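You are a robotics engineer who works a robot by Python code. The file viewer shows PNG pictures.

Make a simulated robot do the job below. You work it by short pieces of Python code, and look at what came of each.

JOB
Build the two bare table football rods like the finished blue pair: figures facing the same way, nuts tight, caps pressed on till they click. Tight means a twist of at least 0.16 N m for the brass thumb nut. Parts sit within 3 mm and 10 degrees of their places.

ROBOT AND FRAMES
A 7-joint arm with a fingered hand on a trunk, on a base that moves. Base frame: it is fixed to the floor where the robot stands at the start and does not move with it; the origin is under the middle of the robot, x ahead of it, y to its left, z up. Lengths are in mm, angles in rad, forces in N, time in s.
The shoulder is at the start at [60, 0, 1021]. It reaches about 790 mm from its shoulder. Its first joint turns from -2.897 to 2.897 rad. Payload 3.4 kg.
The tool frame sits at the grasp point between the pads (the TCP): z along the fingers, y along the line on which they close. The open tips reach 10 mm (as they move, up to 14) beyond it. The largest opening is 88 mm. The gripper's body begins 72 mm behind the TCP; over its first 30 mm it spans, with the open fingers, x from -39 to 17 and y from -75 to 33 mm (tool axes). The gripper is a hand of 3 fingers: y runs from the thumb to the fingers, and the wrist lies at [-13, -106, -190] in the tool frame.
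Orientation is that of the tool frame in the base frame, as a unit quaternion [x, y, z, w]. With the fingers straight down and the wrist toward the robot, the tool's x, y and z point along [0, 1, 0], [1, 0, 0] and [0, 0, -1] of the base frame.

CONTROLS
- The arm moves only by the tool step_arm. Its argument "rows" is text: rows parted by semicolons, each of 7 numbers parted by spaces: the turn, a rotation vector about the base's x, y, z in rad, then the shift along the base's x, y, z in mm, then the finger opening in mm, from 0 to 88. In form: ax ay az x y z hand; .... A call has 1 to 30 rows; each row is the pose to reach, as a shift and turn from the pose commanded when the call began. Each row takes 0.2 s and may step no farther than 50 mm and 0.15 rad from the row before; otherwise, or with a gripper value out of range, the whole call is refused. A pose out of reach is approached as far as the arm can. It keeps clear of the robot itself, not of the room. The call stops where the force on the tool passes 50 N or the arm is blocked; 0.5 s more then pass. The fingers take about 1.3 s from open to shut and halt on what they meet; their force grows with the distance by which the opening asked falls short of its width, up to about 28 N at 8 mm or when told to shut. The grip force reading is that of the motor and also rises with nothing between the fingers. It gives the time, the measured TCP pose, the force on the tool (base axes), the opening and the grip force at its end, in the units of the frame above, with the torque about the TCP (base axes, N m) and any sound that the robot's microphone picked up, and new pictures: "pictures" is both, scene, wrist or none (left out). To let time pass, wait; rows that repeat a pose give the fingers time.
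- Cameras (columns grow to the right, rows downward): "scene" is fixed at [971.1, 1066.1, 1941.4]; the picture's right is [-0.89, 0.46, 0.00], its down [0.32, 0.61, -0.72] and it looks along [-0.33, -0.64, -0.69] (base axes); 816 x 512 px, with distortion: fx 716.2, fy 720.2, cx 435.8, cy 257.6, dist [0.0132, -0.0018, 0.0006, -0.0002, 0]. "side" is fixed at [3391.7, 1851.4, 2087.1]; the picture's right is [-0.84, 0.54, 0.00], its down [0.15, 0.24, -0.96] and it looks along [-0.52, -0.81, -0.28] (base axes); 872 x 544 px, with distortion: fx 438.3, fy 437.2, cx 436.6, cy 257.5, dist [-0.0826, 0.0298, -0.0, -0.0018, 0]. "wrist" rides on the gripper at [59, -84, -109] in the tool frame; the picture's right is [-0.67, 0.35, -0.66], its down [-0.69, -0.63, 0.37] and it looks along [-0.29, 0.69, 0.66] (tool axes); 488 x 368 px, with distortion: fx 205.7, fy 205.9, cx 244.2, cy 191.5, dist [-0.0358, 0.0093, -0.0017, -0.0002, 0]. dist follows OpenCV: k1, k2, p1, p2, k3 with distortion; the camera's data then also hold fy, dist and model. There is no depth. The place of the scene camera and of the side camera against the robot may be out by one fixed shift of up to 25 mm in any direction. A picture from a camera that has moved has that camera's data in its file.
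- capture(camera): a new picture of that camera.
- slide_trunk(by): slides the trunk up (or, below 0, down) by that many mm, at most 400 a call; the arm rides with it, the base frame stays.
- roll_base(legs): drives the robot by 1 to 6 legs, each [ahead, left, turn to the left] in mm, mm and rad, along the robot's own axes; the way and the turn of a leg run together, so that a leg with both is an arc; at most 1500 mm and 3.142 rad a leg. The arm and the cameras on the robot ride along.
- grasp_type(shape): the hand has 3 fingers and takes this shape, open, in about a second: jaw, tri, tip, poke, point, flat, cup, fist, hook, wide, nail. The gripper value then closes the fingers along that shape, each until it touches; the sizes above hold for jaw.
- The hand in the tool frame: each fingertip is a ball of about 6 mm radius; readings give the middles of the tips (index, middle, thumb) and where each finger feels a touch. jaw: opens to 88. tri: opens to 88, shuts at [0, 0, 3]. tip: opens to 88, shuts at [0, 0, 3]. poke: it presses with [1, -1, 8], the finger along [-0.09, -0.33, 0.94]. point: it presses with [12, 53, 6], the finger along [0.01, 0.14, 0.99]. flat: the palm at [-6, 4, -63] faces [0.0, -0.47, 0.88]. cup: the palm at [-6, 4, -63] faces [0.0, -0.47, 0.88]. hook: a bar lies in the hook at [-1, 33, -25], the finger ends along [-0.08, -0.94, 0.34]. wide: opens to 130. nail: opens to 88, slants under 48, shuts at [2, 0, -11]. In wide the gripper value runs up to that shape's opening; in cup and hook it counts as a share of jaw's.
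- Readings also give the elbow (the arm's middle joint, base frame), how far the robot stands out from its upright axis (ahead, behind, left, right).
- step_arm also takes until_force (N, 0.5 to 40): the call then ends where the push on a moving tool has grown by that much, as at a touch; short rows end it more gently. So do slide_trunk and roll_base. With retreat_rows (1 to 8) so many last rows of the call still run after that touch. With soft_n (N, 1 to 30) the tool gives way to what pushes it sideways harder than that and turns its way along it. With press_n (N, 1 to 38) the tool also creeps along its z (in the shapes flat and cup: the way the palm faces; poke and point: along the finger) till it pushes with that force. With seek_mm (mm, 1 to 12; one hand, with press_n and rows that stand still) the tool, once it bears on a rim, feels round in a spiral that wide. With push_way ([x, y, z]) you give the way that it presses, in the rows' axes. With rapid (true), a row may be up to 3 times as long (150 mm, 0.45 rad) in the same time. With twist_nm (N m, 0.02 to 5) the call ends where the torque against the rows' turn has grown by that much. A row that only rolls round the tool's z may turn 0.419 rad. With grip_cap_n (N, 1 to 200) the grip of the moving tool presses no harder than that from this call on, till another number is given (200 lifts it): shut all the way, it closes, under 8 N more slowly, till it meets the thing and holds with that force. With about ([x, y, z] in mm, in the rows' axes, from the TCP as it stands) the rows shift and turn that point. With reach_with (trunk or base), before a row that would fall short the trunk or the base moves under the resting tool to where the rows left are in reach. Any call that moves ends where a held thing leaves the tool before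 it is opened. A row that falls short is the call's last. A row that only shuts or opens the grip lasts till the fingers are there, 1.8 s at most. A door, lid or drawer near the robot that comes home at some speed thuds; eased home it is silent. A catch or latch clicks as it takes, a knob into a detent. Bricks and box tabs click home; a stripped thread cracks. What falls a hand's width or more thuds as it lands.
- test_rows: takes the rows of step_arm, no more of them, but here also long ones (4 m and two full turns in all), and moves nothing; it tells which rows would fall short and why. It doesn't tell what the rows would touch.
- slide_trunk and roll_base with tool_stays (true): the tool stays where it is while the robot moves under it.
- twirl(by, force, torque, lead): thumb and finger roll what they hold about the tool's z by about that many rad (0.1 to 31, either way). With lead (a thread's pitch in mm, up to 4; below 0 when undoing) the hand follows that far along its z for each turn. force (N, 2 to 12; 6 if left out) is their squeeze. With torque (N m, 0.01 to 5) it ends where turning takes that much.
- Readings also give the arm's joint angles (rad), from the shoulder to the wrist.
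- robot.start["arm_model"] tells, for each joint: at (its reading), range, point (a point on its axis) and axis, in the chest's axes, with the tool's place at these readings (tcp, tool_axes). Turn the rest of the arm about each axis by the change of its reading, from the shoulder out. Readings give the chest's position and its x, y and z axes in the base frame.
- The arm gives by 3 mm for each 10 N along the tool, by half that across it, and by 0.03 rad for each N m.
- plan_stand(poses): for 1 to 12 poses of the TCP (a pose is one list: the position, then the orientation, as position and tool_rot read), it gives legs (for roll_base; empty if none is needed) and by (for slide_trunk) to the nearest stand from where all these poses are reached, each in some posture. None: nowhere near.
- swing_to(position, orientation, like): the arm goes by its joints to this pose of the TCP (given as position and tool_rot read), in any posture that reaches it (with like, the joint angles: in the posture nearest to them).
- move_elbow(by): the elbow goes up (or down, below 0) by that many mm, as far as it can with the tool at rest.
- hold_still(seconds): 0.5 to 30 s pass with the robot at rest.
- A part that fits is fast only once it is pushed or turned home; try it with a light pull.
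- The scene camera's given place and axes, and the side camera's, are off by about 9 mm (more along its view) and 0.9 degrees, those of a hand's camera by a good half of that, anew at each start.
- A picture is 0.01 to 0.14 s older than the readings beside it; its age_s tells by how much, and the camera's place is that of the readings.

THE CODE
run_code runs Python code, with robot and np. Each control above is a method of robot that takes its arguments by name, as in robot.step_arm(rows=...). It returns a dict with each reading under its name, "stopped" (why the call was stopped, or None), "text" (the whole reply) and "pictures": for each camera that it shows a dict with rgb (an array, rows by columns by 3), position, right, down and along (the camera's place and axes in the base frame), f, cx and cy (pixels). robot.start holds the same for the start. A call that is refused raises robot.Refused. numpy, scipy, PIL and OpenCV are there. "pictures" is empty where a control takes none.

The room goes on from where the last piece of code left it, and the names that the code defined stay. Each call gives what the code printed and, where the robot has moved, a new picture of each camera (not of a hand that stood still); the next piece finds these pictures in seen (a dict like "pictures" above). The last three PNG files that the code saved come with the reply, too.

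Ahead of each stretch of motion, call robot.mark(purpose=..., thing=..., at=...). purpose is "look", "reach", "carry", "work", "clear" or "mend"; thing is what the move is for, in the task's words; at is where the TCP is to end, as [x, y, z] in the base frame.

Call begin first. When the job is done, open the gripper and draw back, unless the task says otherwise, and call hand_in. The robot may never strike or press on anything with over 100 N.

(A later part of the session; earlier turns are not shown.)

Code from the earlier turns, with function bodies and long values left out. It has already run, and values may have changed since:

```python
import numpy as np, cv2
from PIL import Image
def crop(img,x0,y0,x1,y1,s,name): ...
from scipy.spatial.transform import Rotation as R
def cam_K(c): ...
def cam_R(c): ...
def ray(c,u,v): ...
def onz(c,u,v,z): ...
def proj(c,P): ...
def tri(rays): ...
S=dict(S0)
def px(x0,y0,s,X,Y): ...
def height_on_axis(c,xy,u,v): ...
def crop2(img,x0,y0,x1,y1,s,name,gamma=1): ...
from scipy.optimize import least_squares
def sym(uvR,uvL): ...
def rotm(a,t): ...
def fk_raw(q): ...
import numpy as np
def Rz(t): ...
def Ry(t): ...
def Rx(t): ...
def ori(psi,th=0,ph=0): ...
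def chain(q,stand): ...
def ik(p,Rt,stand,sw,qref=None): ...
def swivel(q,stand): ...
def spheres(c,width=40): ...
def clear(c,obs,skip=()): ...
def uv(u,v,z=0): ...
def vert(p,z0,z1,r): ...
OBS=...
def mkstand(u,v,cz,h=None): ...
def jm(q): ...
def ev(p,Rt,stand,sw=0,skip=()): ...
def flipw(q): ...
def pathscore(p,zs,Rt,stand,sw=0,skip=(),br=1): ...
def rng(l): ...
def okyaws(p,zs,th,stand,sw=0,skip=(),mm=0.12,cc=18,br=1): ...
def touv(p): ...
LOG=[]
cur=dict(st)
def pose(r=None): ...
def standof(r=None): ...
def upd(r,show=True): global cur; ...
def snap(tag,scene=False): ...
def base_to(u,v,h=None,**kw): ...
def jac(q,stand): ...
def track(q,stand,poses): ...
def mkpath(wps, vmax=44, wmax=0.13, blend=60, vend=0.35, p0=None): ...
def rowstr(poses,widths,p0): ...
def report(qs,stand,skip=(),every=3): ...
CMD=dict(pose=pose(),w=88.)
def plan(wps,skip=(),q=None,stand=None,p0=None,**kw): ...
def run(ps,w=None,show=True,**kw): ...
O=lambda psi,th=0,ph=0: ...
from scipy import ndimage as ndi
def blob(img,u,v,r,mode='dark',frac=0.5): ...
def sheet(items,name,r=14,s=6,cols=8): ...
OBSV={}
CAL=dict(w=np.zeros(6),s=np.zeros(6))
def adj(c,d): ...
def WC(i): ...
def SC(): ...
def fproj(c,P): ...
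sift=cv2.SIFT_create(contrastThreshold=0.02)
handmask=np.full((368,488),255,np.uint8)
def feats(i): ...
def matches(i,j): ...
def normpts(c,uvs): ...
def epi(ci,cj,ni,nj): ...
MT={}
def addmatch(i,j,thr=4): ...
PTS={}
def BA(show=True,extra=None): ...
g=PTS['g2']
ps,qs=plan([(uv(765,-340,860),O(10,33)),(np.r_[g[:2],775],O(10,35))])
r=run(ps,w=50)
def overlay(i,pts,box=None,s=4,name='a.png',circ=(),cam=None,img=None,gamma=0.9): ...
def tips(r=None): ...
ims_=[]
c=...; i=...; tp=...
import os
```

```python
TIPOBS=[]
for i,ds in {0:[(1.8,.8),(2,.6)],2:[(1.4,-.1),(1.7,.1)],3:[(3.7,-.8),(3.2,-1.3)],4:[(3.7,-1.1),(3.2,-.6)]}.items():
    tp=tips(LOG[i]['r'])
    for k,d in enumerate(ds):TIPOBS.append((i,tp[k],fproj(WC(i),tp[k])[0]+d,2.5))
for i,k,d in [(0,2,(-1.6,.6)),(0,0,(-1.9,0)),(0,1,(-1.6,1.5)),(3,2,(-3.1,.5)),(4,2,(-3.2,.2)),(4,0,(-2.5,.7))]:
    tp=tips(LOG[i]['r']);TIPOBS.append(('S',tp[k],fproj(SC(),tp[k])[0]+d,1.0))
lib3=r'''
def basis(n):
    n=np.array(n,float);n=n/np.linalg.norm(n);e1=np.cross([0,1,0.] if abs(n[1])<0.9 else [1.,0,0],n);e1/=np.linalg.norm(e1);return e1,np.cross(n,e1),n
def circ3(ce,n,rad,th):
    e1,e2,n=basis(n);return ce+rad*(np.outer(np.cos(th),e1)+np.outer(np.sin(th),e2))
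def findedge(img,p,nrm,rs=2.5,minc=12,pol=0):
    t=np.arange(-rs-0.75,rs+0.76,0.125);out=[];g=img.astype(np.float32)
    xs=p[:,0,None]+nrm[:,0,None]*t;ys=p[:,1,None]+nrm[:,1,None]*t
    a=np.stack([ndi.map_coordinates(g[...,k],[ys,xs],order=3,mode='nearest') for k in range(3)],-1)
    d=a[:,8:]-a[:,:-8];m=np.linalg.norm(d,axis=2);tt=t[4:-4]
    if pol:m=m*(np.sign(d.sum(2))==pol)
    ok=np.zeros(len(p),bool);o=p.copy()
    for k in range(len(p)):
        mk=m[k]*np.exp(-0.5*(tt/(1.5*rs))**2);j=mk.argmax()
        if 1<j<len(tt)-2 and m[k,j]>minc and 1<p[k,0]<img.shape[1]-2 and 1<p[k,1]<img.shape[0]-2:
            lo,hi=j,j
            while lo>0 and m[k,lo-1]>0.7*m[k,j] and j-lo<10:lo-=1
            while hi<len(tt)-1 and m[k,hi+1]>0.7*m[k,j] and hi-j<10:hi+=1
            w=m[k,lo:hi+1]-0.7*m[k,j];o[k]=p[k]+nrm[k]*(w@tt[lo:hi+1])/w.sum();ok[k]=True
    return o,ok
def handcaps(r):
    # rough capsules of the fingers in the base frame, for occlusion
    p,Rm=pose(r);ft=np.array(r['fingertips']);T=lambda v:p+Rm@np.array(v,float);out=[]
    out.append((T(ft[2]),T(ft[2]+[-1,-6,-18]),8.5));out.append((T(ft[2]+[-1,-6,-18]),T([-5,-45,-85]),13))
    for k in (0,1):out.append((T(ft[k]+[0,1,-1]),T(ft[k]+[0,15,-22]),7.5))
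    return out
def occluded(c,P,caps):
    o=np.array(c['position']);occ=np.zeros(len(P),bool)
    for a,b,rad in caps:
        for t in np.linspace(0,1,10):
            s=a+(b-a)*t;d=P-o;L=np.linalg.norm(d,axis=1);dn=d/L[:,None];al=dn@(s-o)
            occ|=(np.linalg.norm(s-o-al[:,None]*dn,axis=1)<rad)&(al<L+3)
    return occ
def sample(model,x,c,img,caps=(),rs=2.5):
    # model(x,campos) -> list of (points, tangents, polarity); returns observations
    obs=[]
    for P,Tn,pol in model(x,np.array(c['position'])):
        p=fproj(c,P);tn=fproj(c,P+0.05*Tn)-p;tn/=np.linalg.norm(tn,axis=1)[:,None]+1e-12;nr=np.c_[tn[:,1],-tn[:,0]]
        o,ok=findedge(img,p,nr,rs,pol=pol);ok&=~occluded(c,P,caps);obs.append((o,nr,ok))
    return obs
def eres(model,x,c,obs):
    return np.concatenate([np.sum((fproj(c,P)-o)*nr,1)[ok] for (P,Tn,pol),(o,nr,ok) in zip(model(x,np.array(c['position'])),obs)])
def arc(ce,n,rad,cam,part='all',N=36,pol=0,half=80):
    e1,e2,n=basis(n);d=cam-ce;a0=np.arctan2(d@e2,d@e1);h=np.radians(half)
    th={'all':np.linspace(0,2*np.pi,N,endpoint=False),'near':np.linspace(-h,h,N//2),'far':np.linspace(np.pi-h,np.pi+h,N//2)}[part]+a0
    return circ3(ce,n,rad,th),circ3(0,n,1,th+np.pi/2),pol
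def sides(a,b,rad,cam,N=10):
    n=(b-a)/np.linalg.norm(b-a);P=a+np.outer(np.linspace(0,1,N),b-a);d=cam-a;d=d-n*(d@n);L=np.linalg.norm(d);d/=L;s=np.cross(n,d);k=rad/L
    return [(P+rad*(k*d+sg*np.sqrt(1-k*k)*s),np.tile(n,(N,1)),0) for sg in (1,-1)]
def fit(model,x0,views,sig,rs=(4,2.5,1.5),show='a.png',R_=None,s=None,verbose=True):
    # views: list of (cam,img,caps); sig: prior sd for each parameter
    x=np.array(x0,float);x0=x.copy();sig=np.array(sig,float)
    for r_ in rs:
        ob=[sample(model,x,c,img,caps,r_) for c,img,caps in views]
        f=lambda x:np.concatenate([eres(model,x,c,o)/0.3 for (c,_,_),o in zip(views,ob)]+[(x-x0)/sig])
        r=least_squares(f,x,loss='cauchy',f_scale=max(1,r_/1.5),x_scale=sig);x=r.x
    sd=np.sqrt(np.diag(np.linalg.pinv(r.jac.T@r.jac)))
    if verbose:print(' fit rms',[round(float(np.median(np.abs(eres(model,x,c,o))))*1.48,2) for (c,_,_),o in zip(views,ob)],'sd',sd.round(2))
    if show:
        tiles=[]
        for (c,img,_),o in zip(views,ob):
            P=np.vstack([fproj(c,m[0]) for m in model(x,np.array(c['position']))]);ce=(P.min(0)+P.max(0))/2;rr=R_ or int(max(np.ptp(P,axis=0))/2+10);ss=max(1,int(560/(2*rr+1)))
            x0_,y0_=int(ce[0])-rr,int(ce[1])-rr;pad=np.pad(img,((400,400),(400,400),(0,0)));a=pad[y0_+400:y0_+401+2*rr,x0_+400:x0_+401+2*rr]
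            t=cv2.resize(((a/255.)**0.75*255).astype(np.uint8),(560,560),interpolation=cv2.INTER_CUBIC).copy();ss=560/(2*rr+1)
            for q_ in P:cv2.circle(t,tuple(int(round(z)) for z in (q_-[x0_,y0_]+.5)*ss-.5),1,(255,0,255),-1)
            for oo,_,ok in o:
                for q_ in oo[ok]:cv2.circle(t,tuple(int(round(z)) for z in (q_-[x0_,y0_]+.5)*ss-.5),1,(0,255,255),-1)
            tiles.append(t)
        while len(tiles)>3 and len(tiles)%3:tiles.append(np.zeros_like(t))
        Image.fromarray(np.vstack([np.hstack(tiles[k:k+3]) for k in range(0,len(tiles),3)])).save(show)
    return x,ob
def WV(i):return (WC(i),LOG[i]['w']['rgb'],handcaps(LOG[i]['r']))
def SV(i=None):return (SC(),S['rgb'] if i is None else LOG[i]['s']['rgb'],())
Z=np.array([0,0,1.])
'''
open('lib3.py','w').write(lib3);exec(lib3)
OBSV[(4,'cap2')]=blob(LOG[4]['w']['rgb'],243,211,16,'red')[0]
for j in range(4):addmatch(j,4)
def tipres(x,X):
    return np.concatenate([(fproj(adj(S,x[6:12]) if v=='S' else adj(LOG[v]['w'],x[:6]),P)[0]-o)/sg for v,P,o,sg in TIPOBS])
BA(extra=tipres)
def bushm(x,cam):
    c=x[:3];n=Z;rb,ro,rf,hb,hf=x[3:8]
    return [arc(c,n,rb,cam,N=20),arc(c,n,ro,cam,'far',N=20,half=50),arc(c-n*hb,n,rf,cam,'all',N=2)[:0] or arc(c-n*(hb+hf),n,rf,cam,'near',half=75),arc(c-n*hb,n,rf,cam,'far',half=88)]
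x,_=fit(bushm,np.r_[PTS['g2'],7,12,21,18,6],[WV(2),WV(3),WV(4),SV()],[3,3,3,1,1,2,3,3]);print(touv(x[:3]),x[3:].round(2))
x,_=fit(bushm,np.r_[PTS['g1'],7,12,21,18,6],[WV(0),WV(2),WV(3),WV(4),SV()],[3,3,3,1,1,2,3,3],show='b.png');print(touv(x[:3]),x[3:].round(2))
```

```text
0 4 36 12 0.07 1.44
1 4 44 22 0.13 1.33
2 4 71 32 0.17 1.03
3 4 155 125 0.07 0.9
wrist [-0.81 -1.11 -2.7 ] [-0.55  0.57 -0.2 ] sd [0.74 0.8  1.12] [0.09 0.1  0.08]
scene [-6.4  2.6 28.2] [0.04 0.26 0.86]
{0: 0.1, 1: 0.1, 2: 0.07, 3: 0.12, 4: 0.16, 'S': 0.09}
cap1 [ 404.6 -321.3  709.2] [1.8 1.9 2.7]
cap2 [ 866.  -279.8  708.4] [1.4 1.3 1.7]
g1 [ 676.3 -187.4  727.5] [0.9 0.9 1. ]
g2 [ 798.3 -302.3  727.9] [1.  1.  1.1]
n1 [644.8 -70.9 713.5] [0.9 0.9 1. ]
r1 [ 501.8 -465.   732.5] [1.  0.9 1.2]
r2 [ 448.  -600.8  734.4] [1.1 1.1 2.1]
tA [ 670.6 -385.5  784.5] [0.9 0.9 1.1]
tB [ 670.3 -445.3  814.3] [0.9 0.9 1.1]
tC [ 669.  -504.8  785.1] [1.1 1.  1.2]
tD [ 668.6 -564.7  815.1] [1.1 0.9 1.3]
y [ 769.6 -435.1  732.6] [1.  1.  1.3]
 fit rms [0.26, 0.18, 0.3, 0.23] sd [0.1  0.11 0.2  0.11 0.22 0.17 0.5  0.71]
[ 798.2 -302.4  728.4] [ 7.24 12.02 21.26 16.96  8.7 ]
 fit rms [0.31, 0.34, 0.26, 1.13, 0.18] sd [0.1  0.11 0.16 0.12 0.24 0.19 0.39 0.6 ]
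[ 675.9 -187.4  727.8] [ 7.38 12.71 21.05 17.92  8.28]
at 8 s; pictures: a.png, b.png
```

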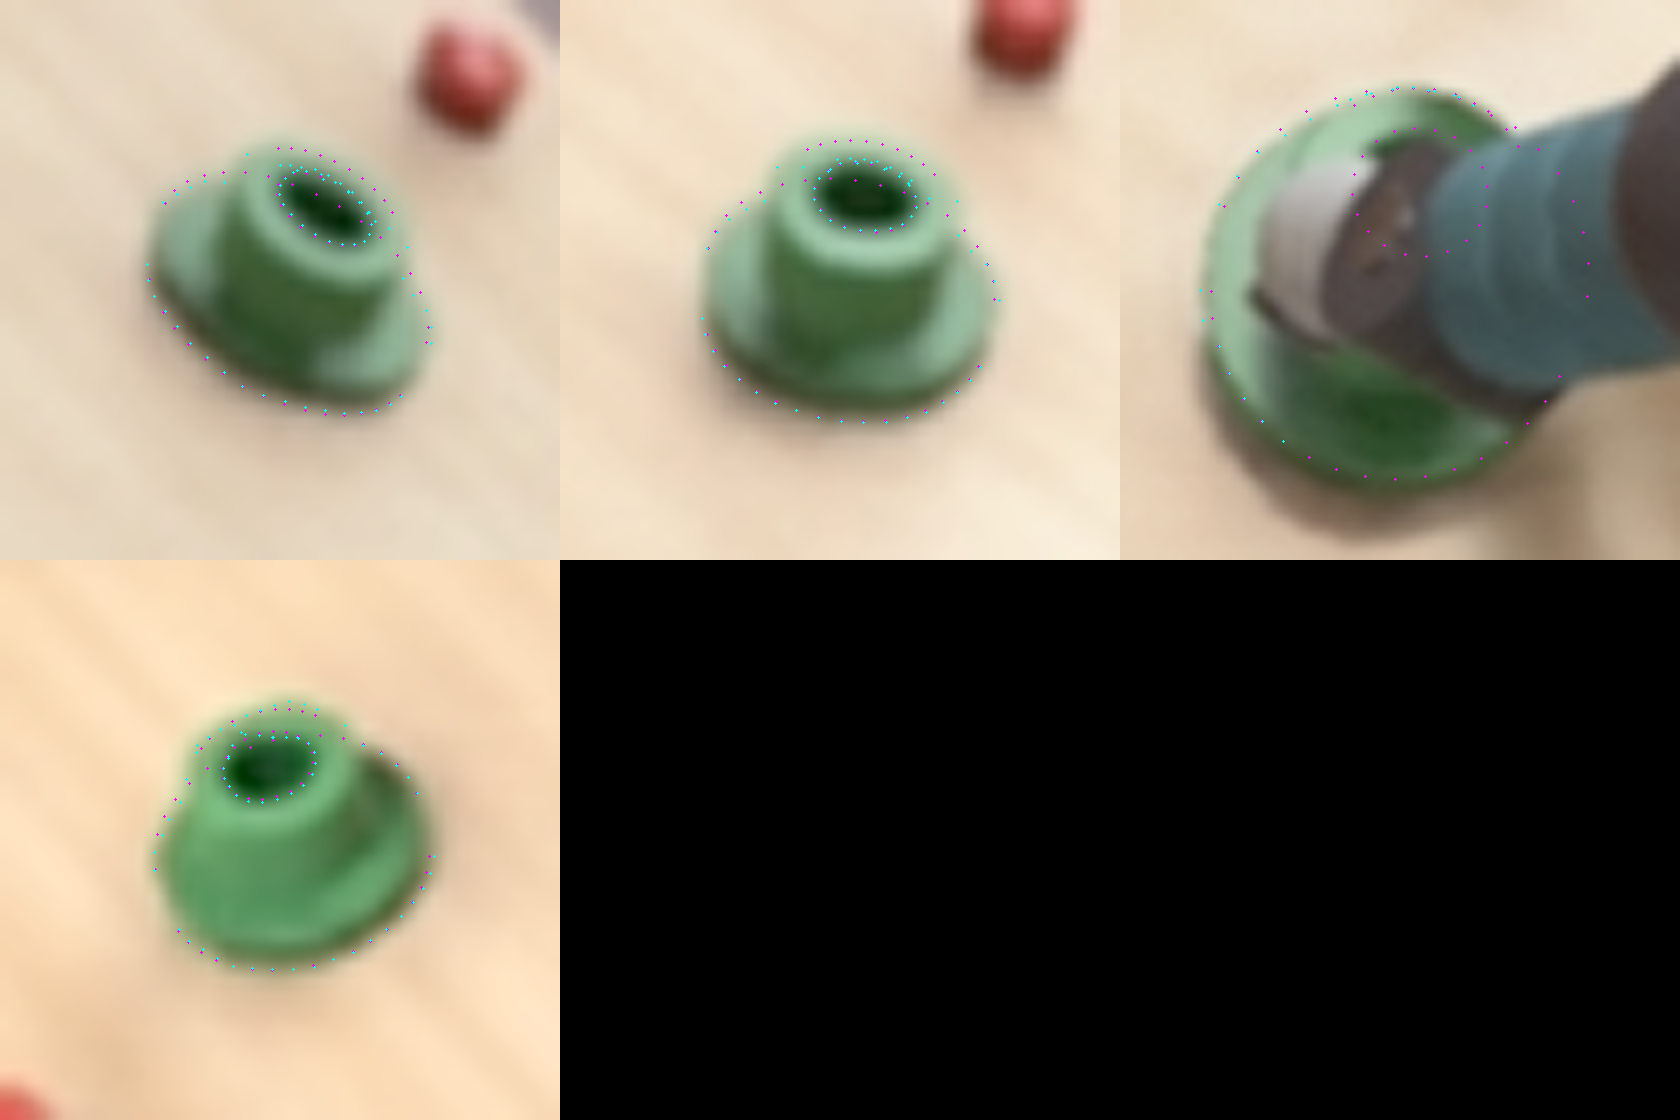

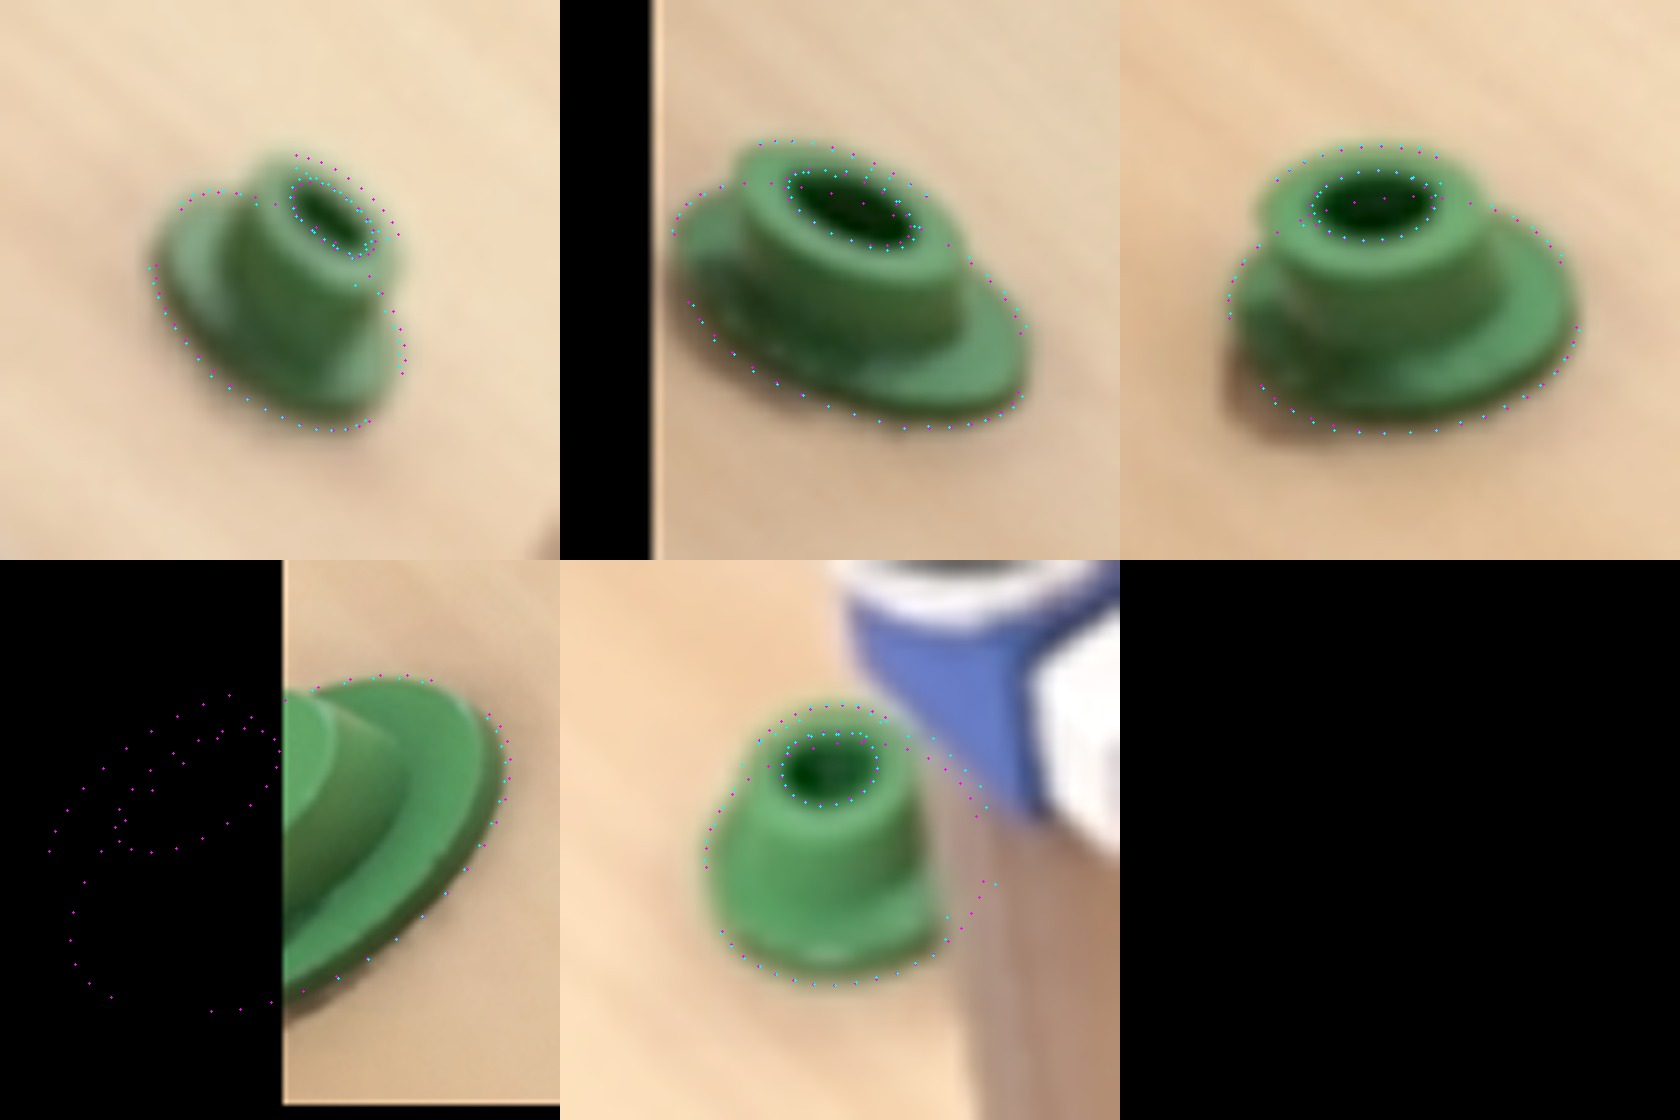

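```python
for k in ['tA','tB','tC','tD']:OBS[k]=vert(PTS[k],705,PTS[k][2]-6,11)
g=uv(798.2,-302.4,724.5)
robot.mark(purpose='reach',thing='green bush',at=list(g))
ps,qs=plan([(g,O(10,35))],vmax=30)
r=run(ps,w=list(np.linspace(48,40,len(ps))));i=snap('atg2');print(r['fingertips'])
x,_=fit(bushm,np.r_[g[:2],728,7.3,12.5,21,18,7],[WV(i)],[2,2,.1,.2,.3,.3,.5,1]);print(touv(x[:3]),x[3:].round(2),touv(tips()[0]),touv(tips()[1]),touv(tips()[2]))
```

```text
rows 4 minclear (29, 'tB', 'wrist') at 3 jm 0.68 at 3 min|q6| 0.76 end q [ 0.18  1.38 -0.07  1.11  1.5   0.76 -1.37] sw -0.08 maxdq 0.06
t 9.2 stop None uv [ 797.6 -302.5  723.8] F [1.5, 0.1, -0.2] w 40.5 0.0 q [ 0.18  1.39 -0.07  1.1   1.48  0.76 -1.36] sw -0.07 cz 1083.2
[[5.2, 25.6, 3.1], [-9.0, 25.7, 2.8], [-1.1, -26.2, 2.2]]
 fit rms [0.16] sd [0.1  0.09 0.1  0.06 0.15 0.16 0.42 1.04]
[ 797.1 -303.   728. ] [ 8.02 13.67 21.84 18.41  7.28] [ 821.7 -291.9  724.2] [ 823.9 -303.6  716.3] [ 771.7 -306.8  721.4]
at 9 s; pictures: scene, wrist, side, a.png
```

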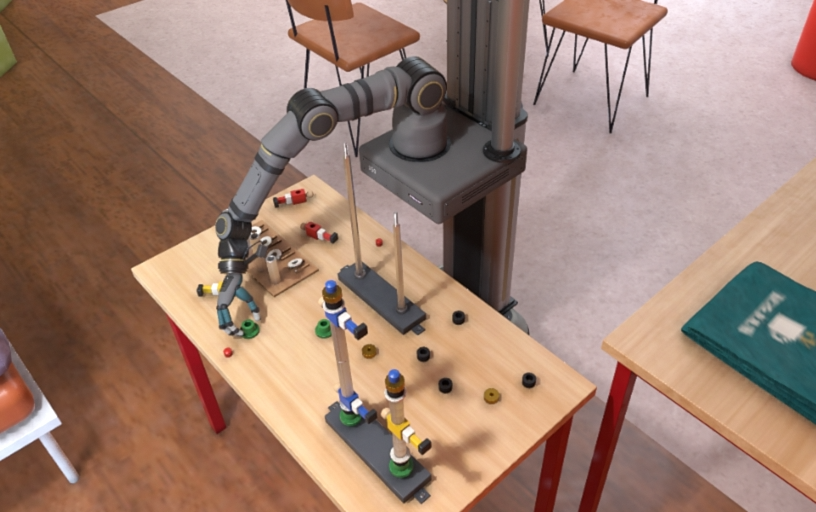

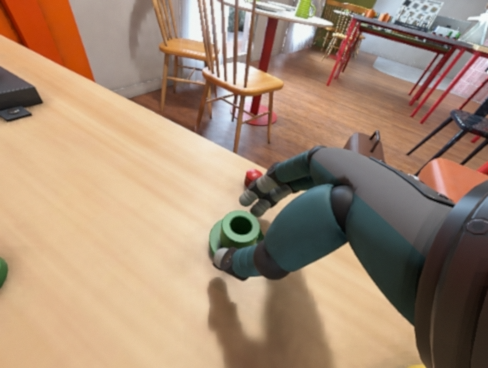

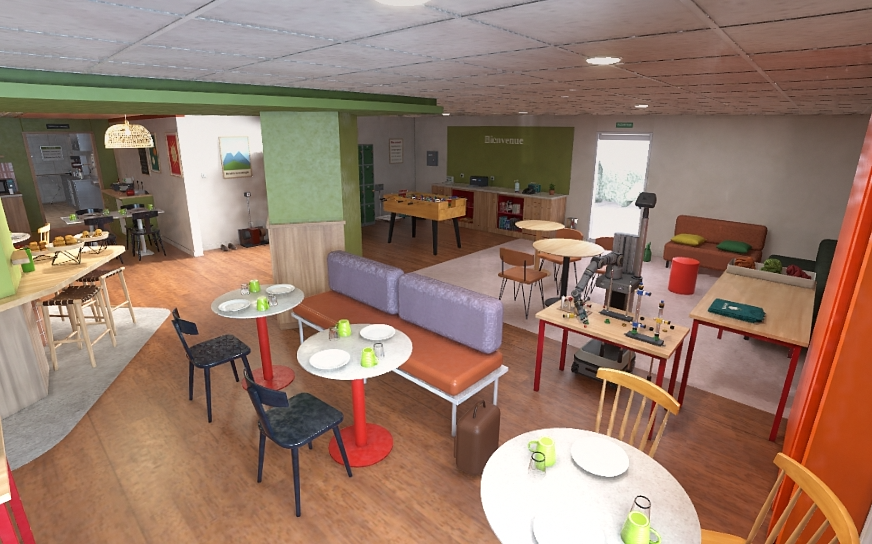

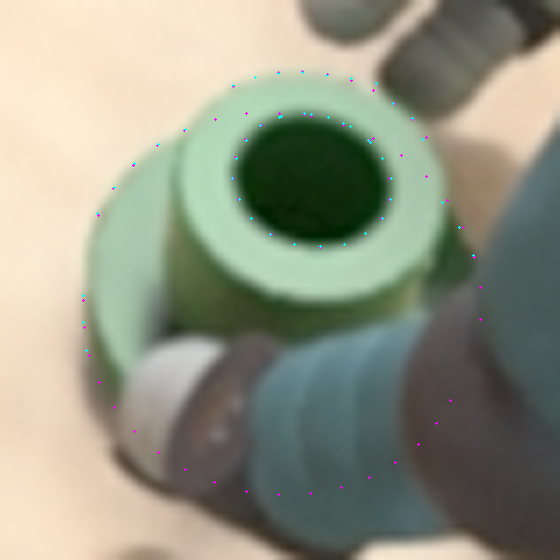

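```python
def hold(w,n=1,**kw):return run([CMD['pose']]*n,w=w,**kw)
r=hold(0,grip_cap_n=12);print(r['text']);i=snap('gripg2')
def topm(x,cam):
    n=np.array([x[3],x[4],1.]);return [arc(x[:3],n,x[5],cam,N=30),arc(x[:3],n,x[6],cam,N=40)]
x,_=fit(topm,np.r_[uv(797.1,-303,728),0,0,8,13.7],[WV(i)],[2,2,.1,.1,.1,.3,.3]);print(touv(x[:3]),x[3:].round(3))
```

```text
t 10.7 stop None uv [ 797.5 -302.6  723.9] F [-0.1, 0.6, 0.4] w 20.7 12.2 q [ 0.18  1.38 -0.07  1.1   1.48  0.76 -1.36] sw -0.07 cz 1083.2
t: 10.7
position: [849.3, -79.3, 723.9]
tool_rot: [0.509, 0.807, 0.159, -0.253]
force: [-0.1, 0.6, 0.4]
mean force: [-0.12, -0.08, 0.31]
wrist_torque: [0.02, 0.0, 0.01]
width: 20.7
finger_force: 12.2
shape: jaw
fingertips: [[5.2, 15.8, 4.0], [-10.0, 15.6, 2.9], [0.3, -17.1, 1.9]]
touch: [[4.7, 11.3, 2.1], [-7.7, 13.2, 5.1], [-0.1, -12.7, 2.9]]
joint angles: [0.18, 1.384, -0.066, 1.103, 1.48, 0.757, -1.361]
elbow: [587.0, -231.3, 1096.3]
joints allow a turn about the tool's z of: [1.571, -0.524]
trunk travel left (down, up): [-555.0, 35.0]
robot x, y, heading: [268.9, -269.1, 0.269]
stands out: [663.0, 272.0, 277.0, 273.0]
chest position: [269.3, -268.5, 1083.2]
chest axes: [[0.9646, 0.2639, -0.0001], [-0.2639, 0.9646, -0.0004], [0.0, 0.0004, 1.0]]
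 fit rms [0.15] sd [0.1  0.14 0.1  0.02 0.02 0.08 0.13]
[ 797.2 -302.7  728. ] [ 0.031 -0.015  8.081 13.634]
at 11 s; pictures: scene, wrist, side, a.png
```

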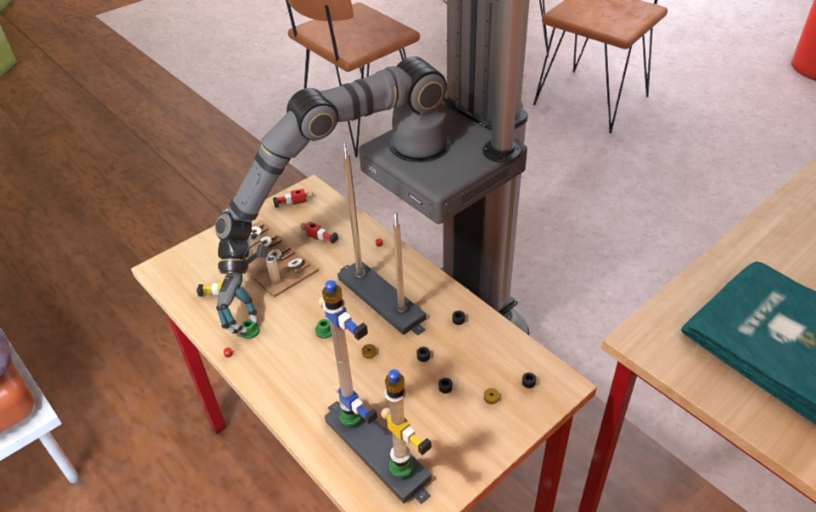

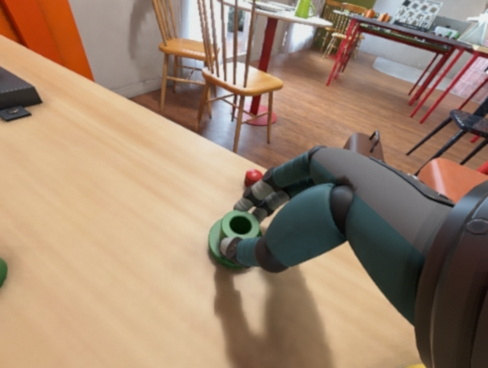

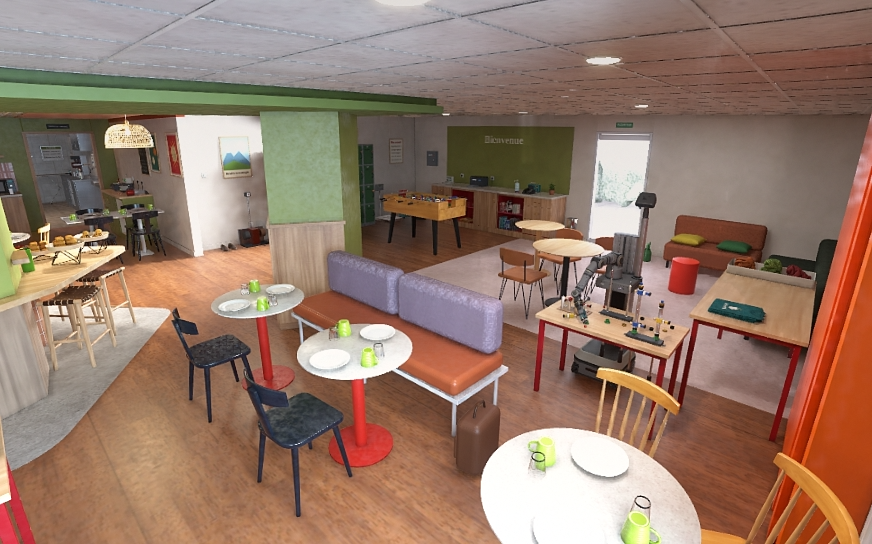

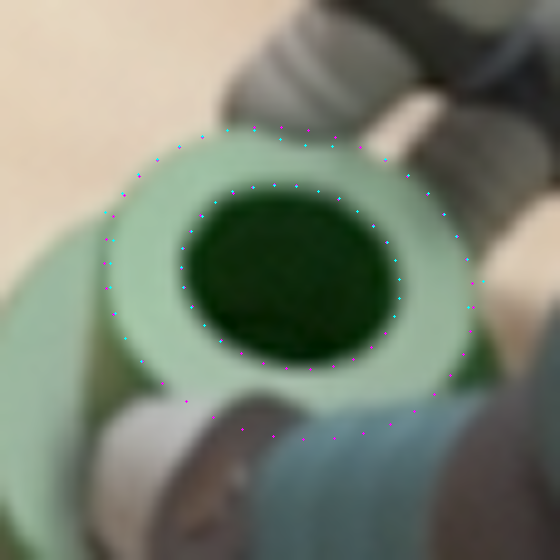

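```python
def intool(P,r=None):p,Rm=pose(r);return (np.array(P)-p)@Rm
HELD=dict(c=intool(uv(797.2,-302.7,728)),n=pose()[1].T@Z);print(HELD)
def shaft(z0,z1):
    def m(x,cam):
        a=np.array([x[0]+x[2]*(z0-900),x[1]+x[3]*(z0-900),z0]);b=np.array([x[0]+x[2]*(z1-900),x[1]+x[3]*(z1-900),z1]);return sides(a,b,x[4],cam,N=30)
    return m
pL0=uv(519,-249);pS0=uv(521,-101)
x,_=fit(shaft(750,1050),[pL0[0],pL0[1],0,0,7],[WV(0),WV(1),SV()],[5,5,.01,.01,1],rs=(5,3,1.5));print(touv(np.r_[x[:2],900]),x[2:].round(4));pL=np.r_[x[:2],734]
x,_=fit(shaft(750,960),[pS0[0],pS0[1],0,0,7],[WV(0),WV(1),SV()],[5,5,.01,.01,1],rs=(5,3,1.5),show='b.png');print(touv(np.r_[x[:2],900]),x[2:].round(4));pS=np.r_[x[:2],734]
for nm,p,a,b in [('L',pL,(104,55),(108,112)),('S',pS,(304,334),(306,383))]:
    print(nm,height_on_axis(SC(),p,*px(320,130,4,*a)),height_on_axis(SC(),p,*px(320,130,4,*b)))
```

```text
{'c': array([ 2.2740785 , -0.35391695, -3.41204437]), 'n': array([ 0.57042076, -0.00092835, -0.82135211])}
 fit rms [0.35, 0.29, 0.17] sd [0.15 0.1  0.   0.   0.07]
[ 521.9 -249.8  900. ] [-0.0007 -0.0019  7.2571]
 fit rms [0.45, 0.55, 0.21] sd [0.3  0.38 0.   0.   0.08]
[ 523.2 -100.7  900. ] [-0.0028 -0.0074  7.0259]
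L (array([ 568.87526238, -101.55158996, 1096.43200874]), [0.7455487672910401, 0.7455487672908625]) (array([ 569.45528912, -101.7538863 , 1061.91121024]), [0.13125671519557292, 0.13125671519580057])
S (array([ 530.91851013,   42.32008396, 1005.69650351]), [0.16512648816693418, 0.16512648816683487]) (array([531.13644487,  42.22517583, 973.74804433]), [0.07257733175924104, 0.07257733175919232])
at 11 s; pictures: a.png, b.png
```

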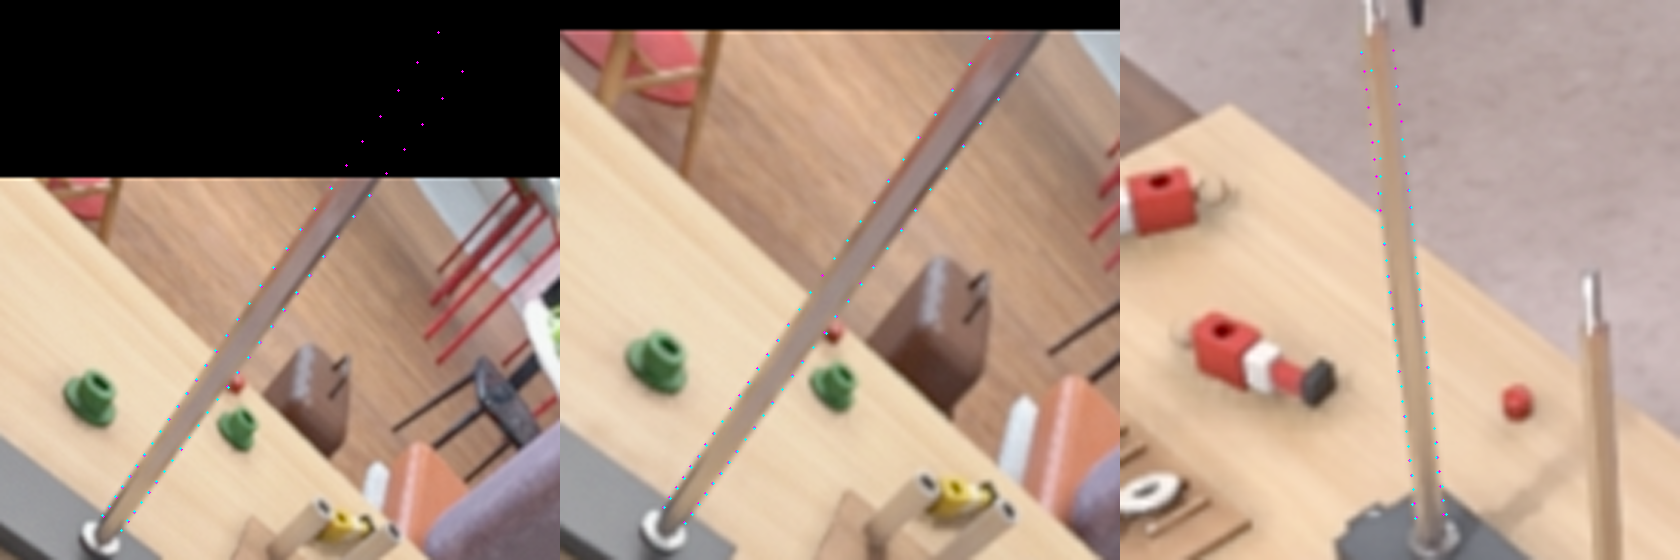

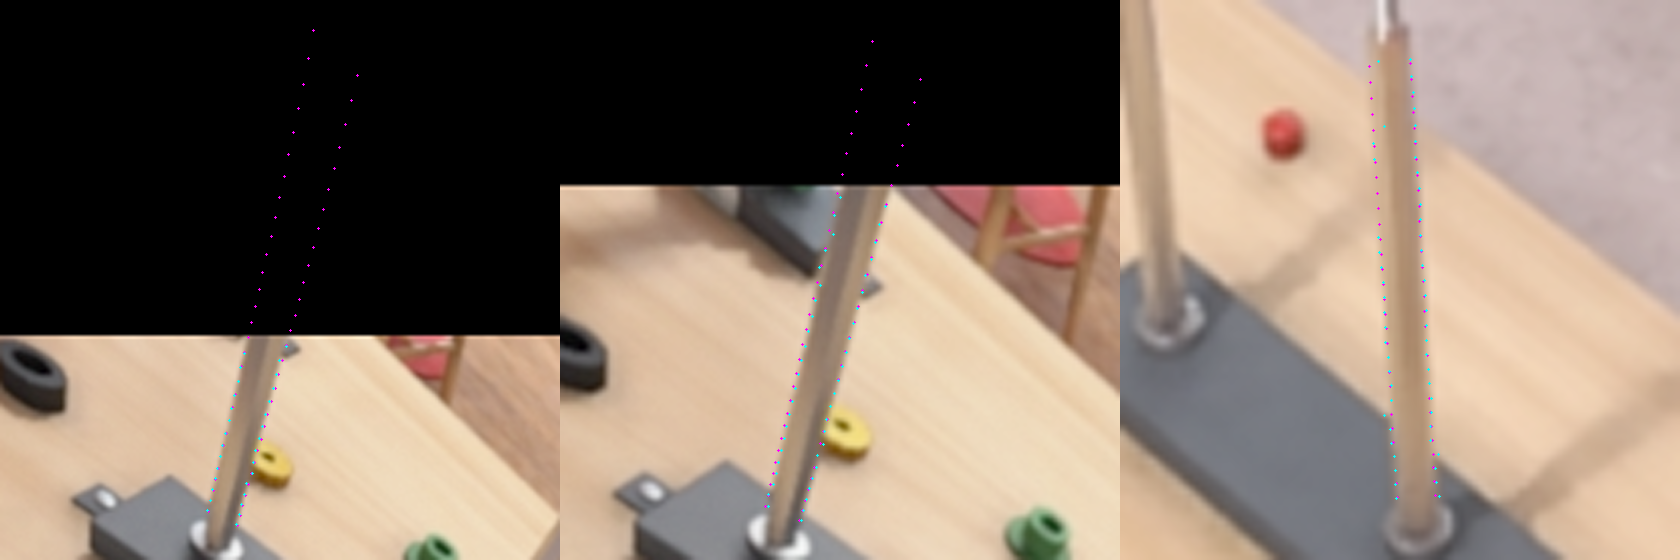

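```python
OBS['L']=vert(pL,730,1092,7.5);OBS['S']=vert(pS,730,1002,7.5)
robot.mark(purpose='carry',thing='green bush onto the long rod',at=[pL[0],pL[1],755])
ps,qs=plan([(uv(796,-303,800),O(12,35)),(uv(640,-300,1085),O(48,35)),(uv(570,-277,1128),O(60,35))])
ps2,qs2=plan([(uv(522,-250,1128),O(60,35)),(uv(522,-250,752),O(60,35))],q=qs[-1],p0=ps[-1])
r=run(ps);i=snap('nearLtop',True);print(r['fingertips'],r.get('touch'))
overlay(i,[np.r_[pL[:2],1096],np.r_[pL[:2],1062],np.r_[pS[:2],1006]],(0,80,300,368),4)
```

```text
rows 13 minclear (46, 'tB', 'wrist') at 0 jm 0.34 at 12 min|q6| 0.77 end q [ 0.09  0.17 -0.19  1.7   0.8   1.67 -1.2 ] sw -0.03 maxdq 0.13
 rows 12 minclear (19, 'L', 'hand') at 4 jm 0.37 at 0 min|q6| 0.98 end q [ 0.14  0.99 -0.07  1.95  1.14  0.98 -2.07] sw -0.06 maxdq 0.15
t 13.8 stop None uv [ 570.1 -274.9 1127.1] F [-1.1, 0.0, -0.5] w 20.0 12.1 q [ 0.12  0.17 -0.14  1.7   0.8   1.66 -1.19] sw -0.03 cz 1082.0
[[4.4, 15.5, 3.1], [-9.6, 14.8, 2.9], [0.3, -17.1, 1.9]] [[5.1, 12.2, 2.8], [-7.9, 12.3, 4.4], [0.1, -12.4, 1.6]]
at 14 s; pictures: scene, wrist, side, a.png
```

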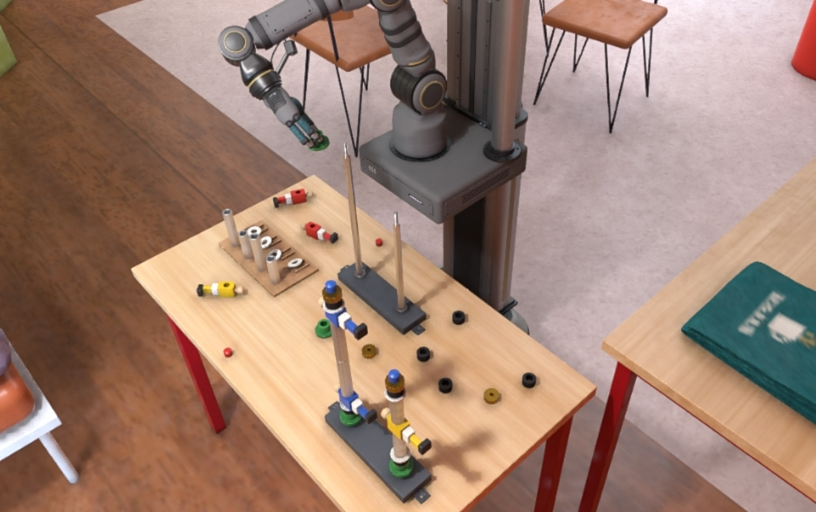

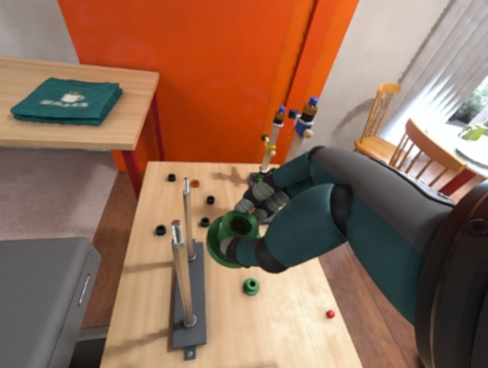

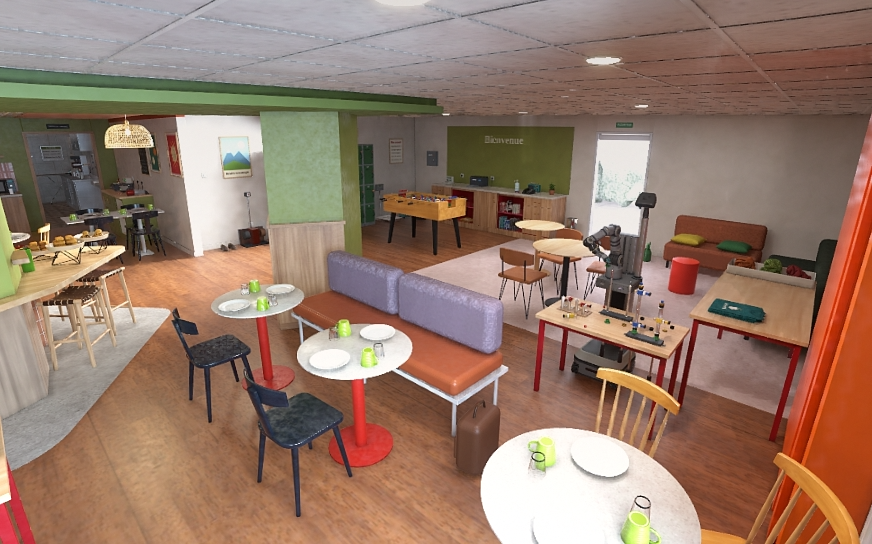

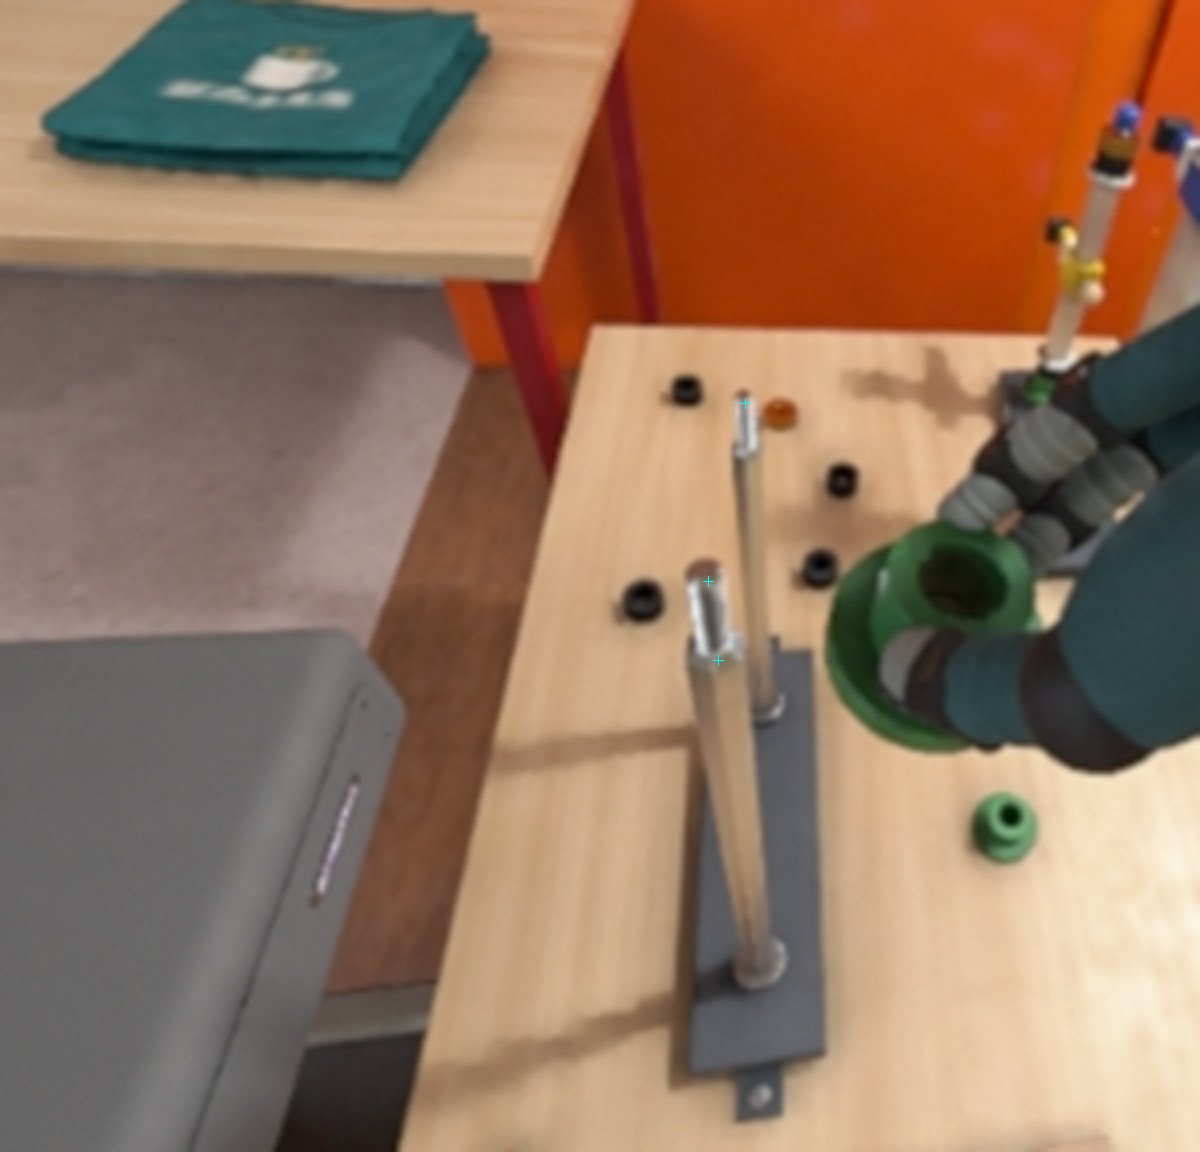

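```python
i7=i;print(i7)
overlay(i7,[],(155,205,205,265),16,'a.png')
overlay(i7,[],(165,170,215,215),16,'b.png')
crop2(S['rgb'],332,136,362,172,20,'t1.png');crop2(S['rgb'],381,204,411,240,20,'t2.png')
Image.fromarray(np.hstack([np.array(Image.open('t1.png')),np.array(Image.open('t2.png'))])).save('c.png');os.remove('t1.png');os.remove('t2.png')
```

```text
7
at 14 s; pictures: a.png, b.png, c.png
```

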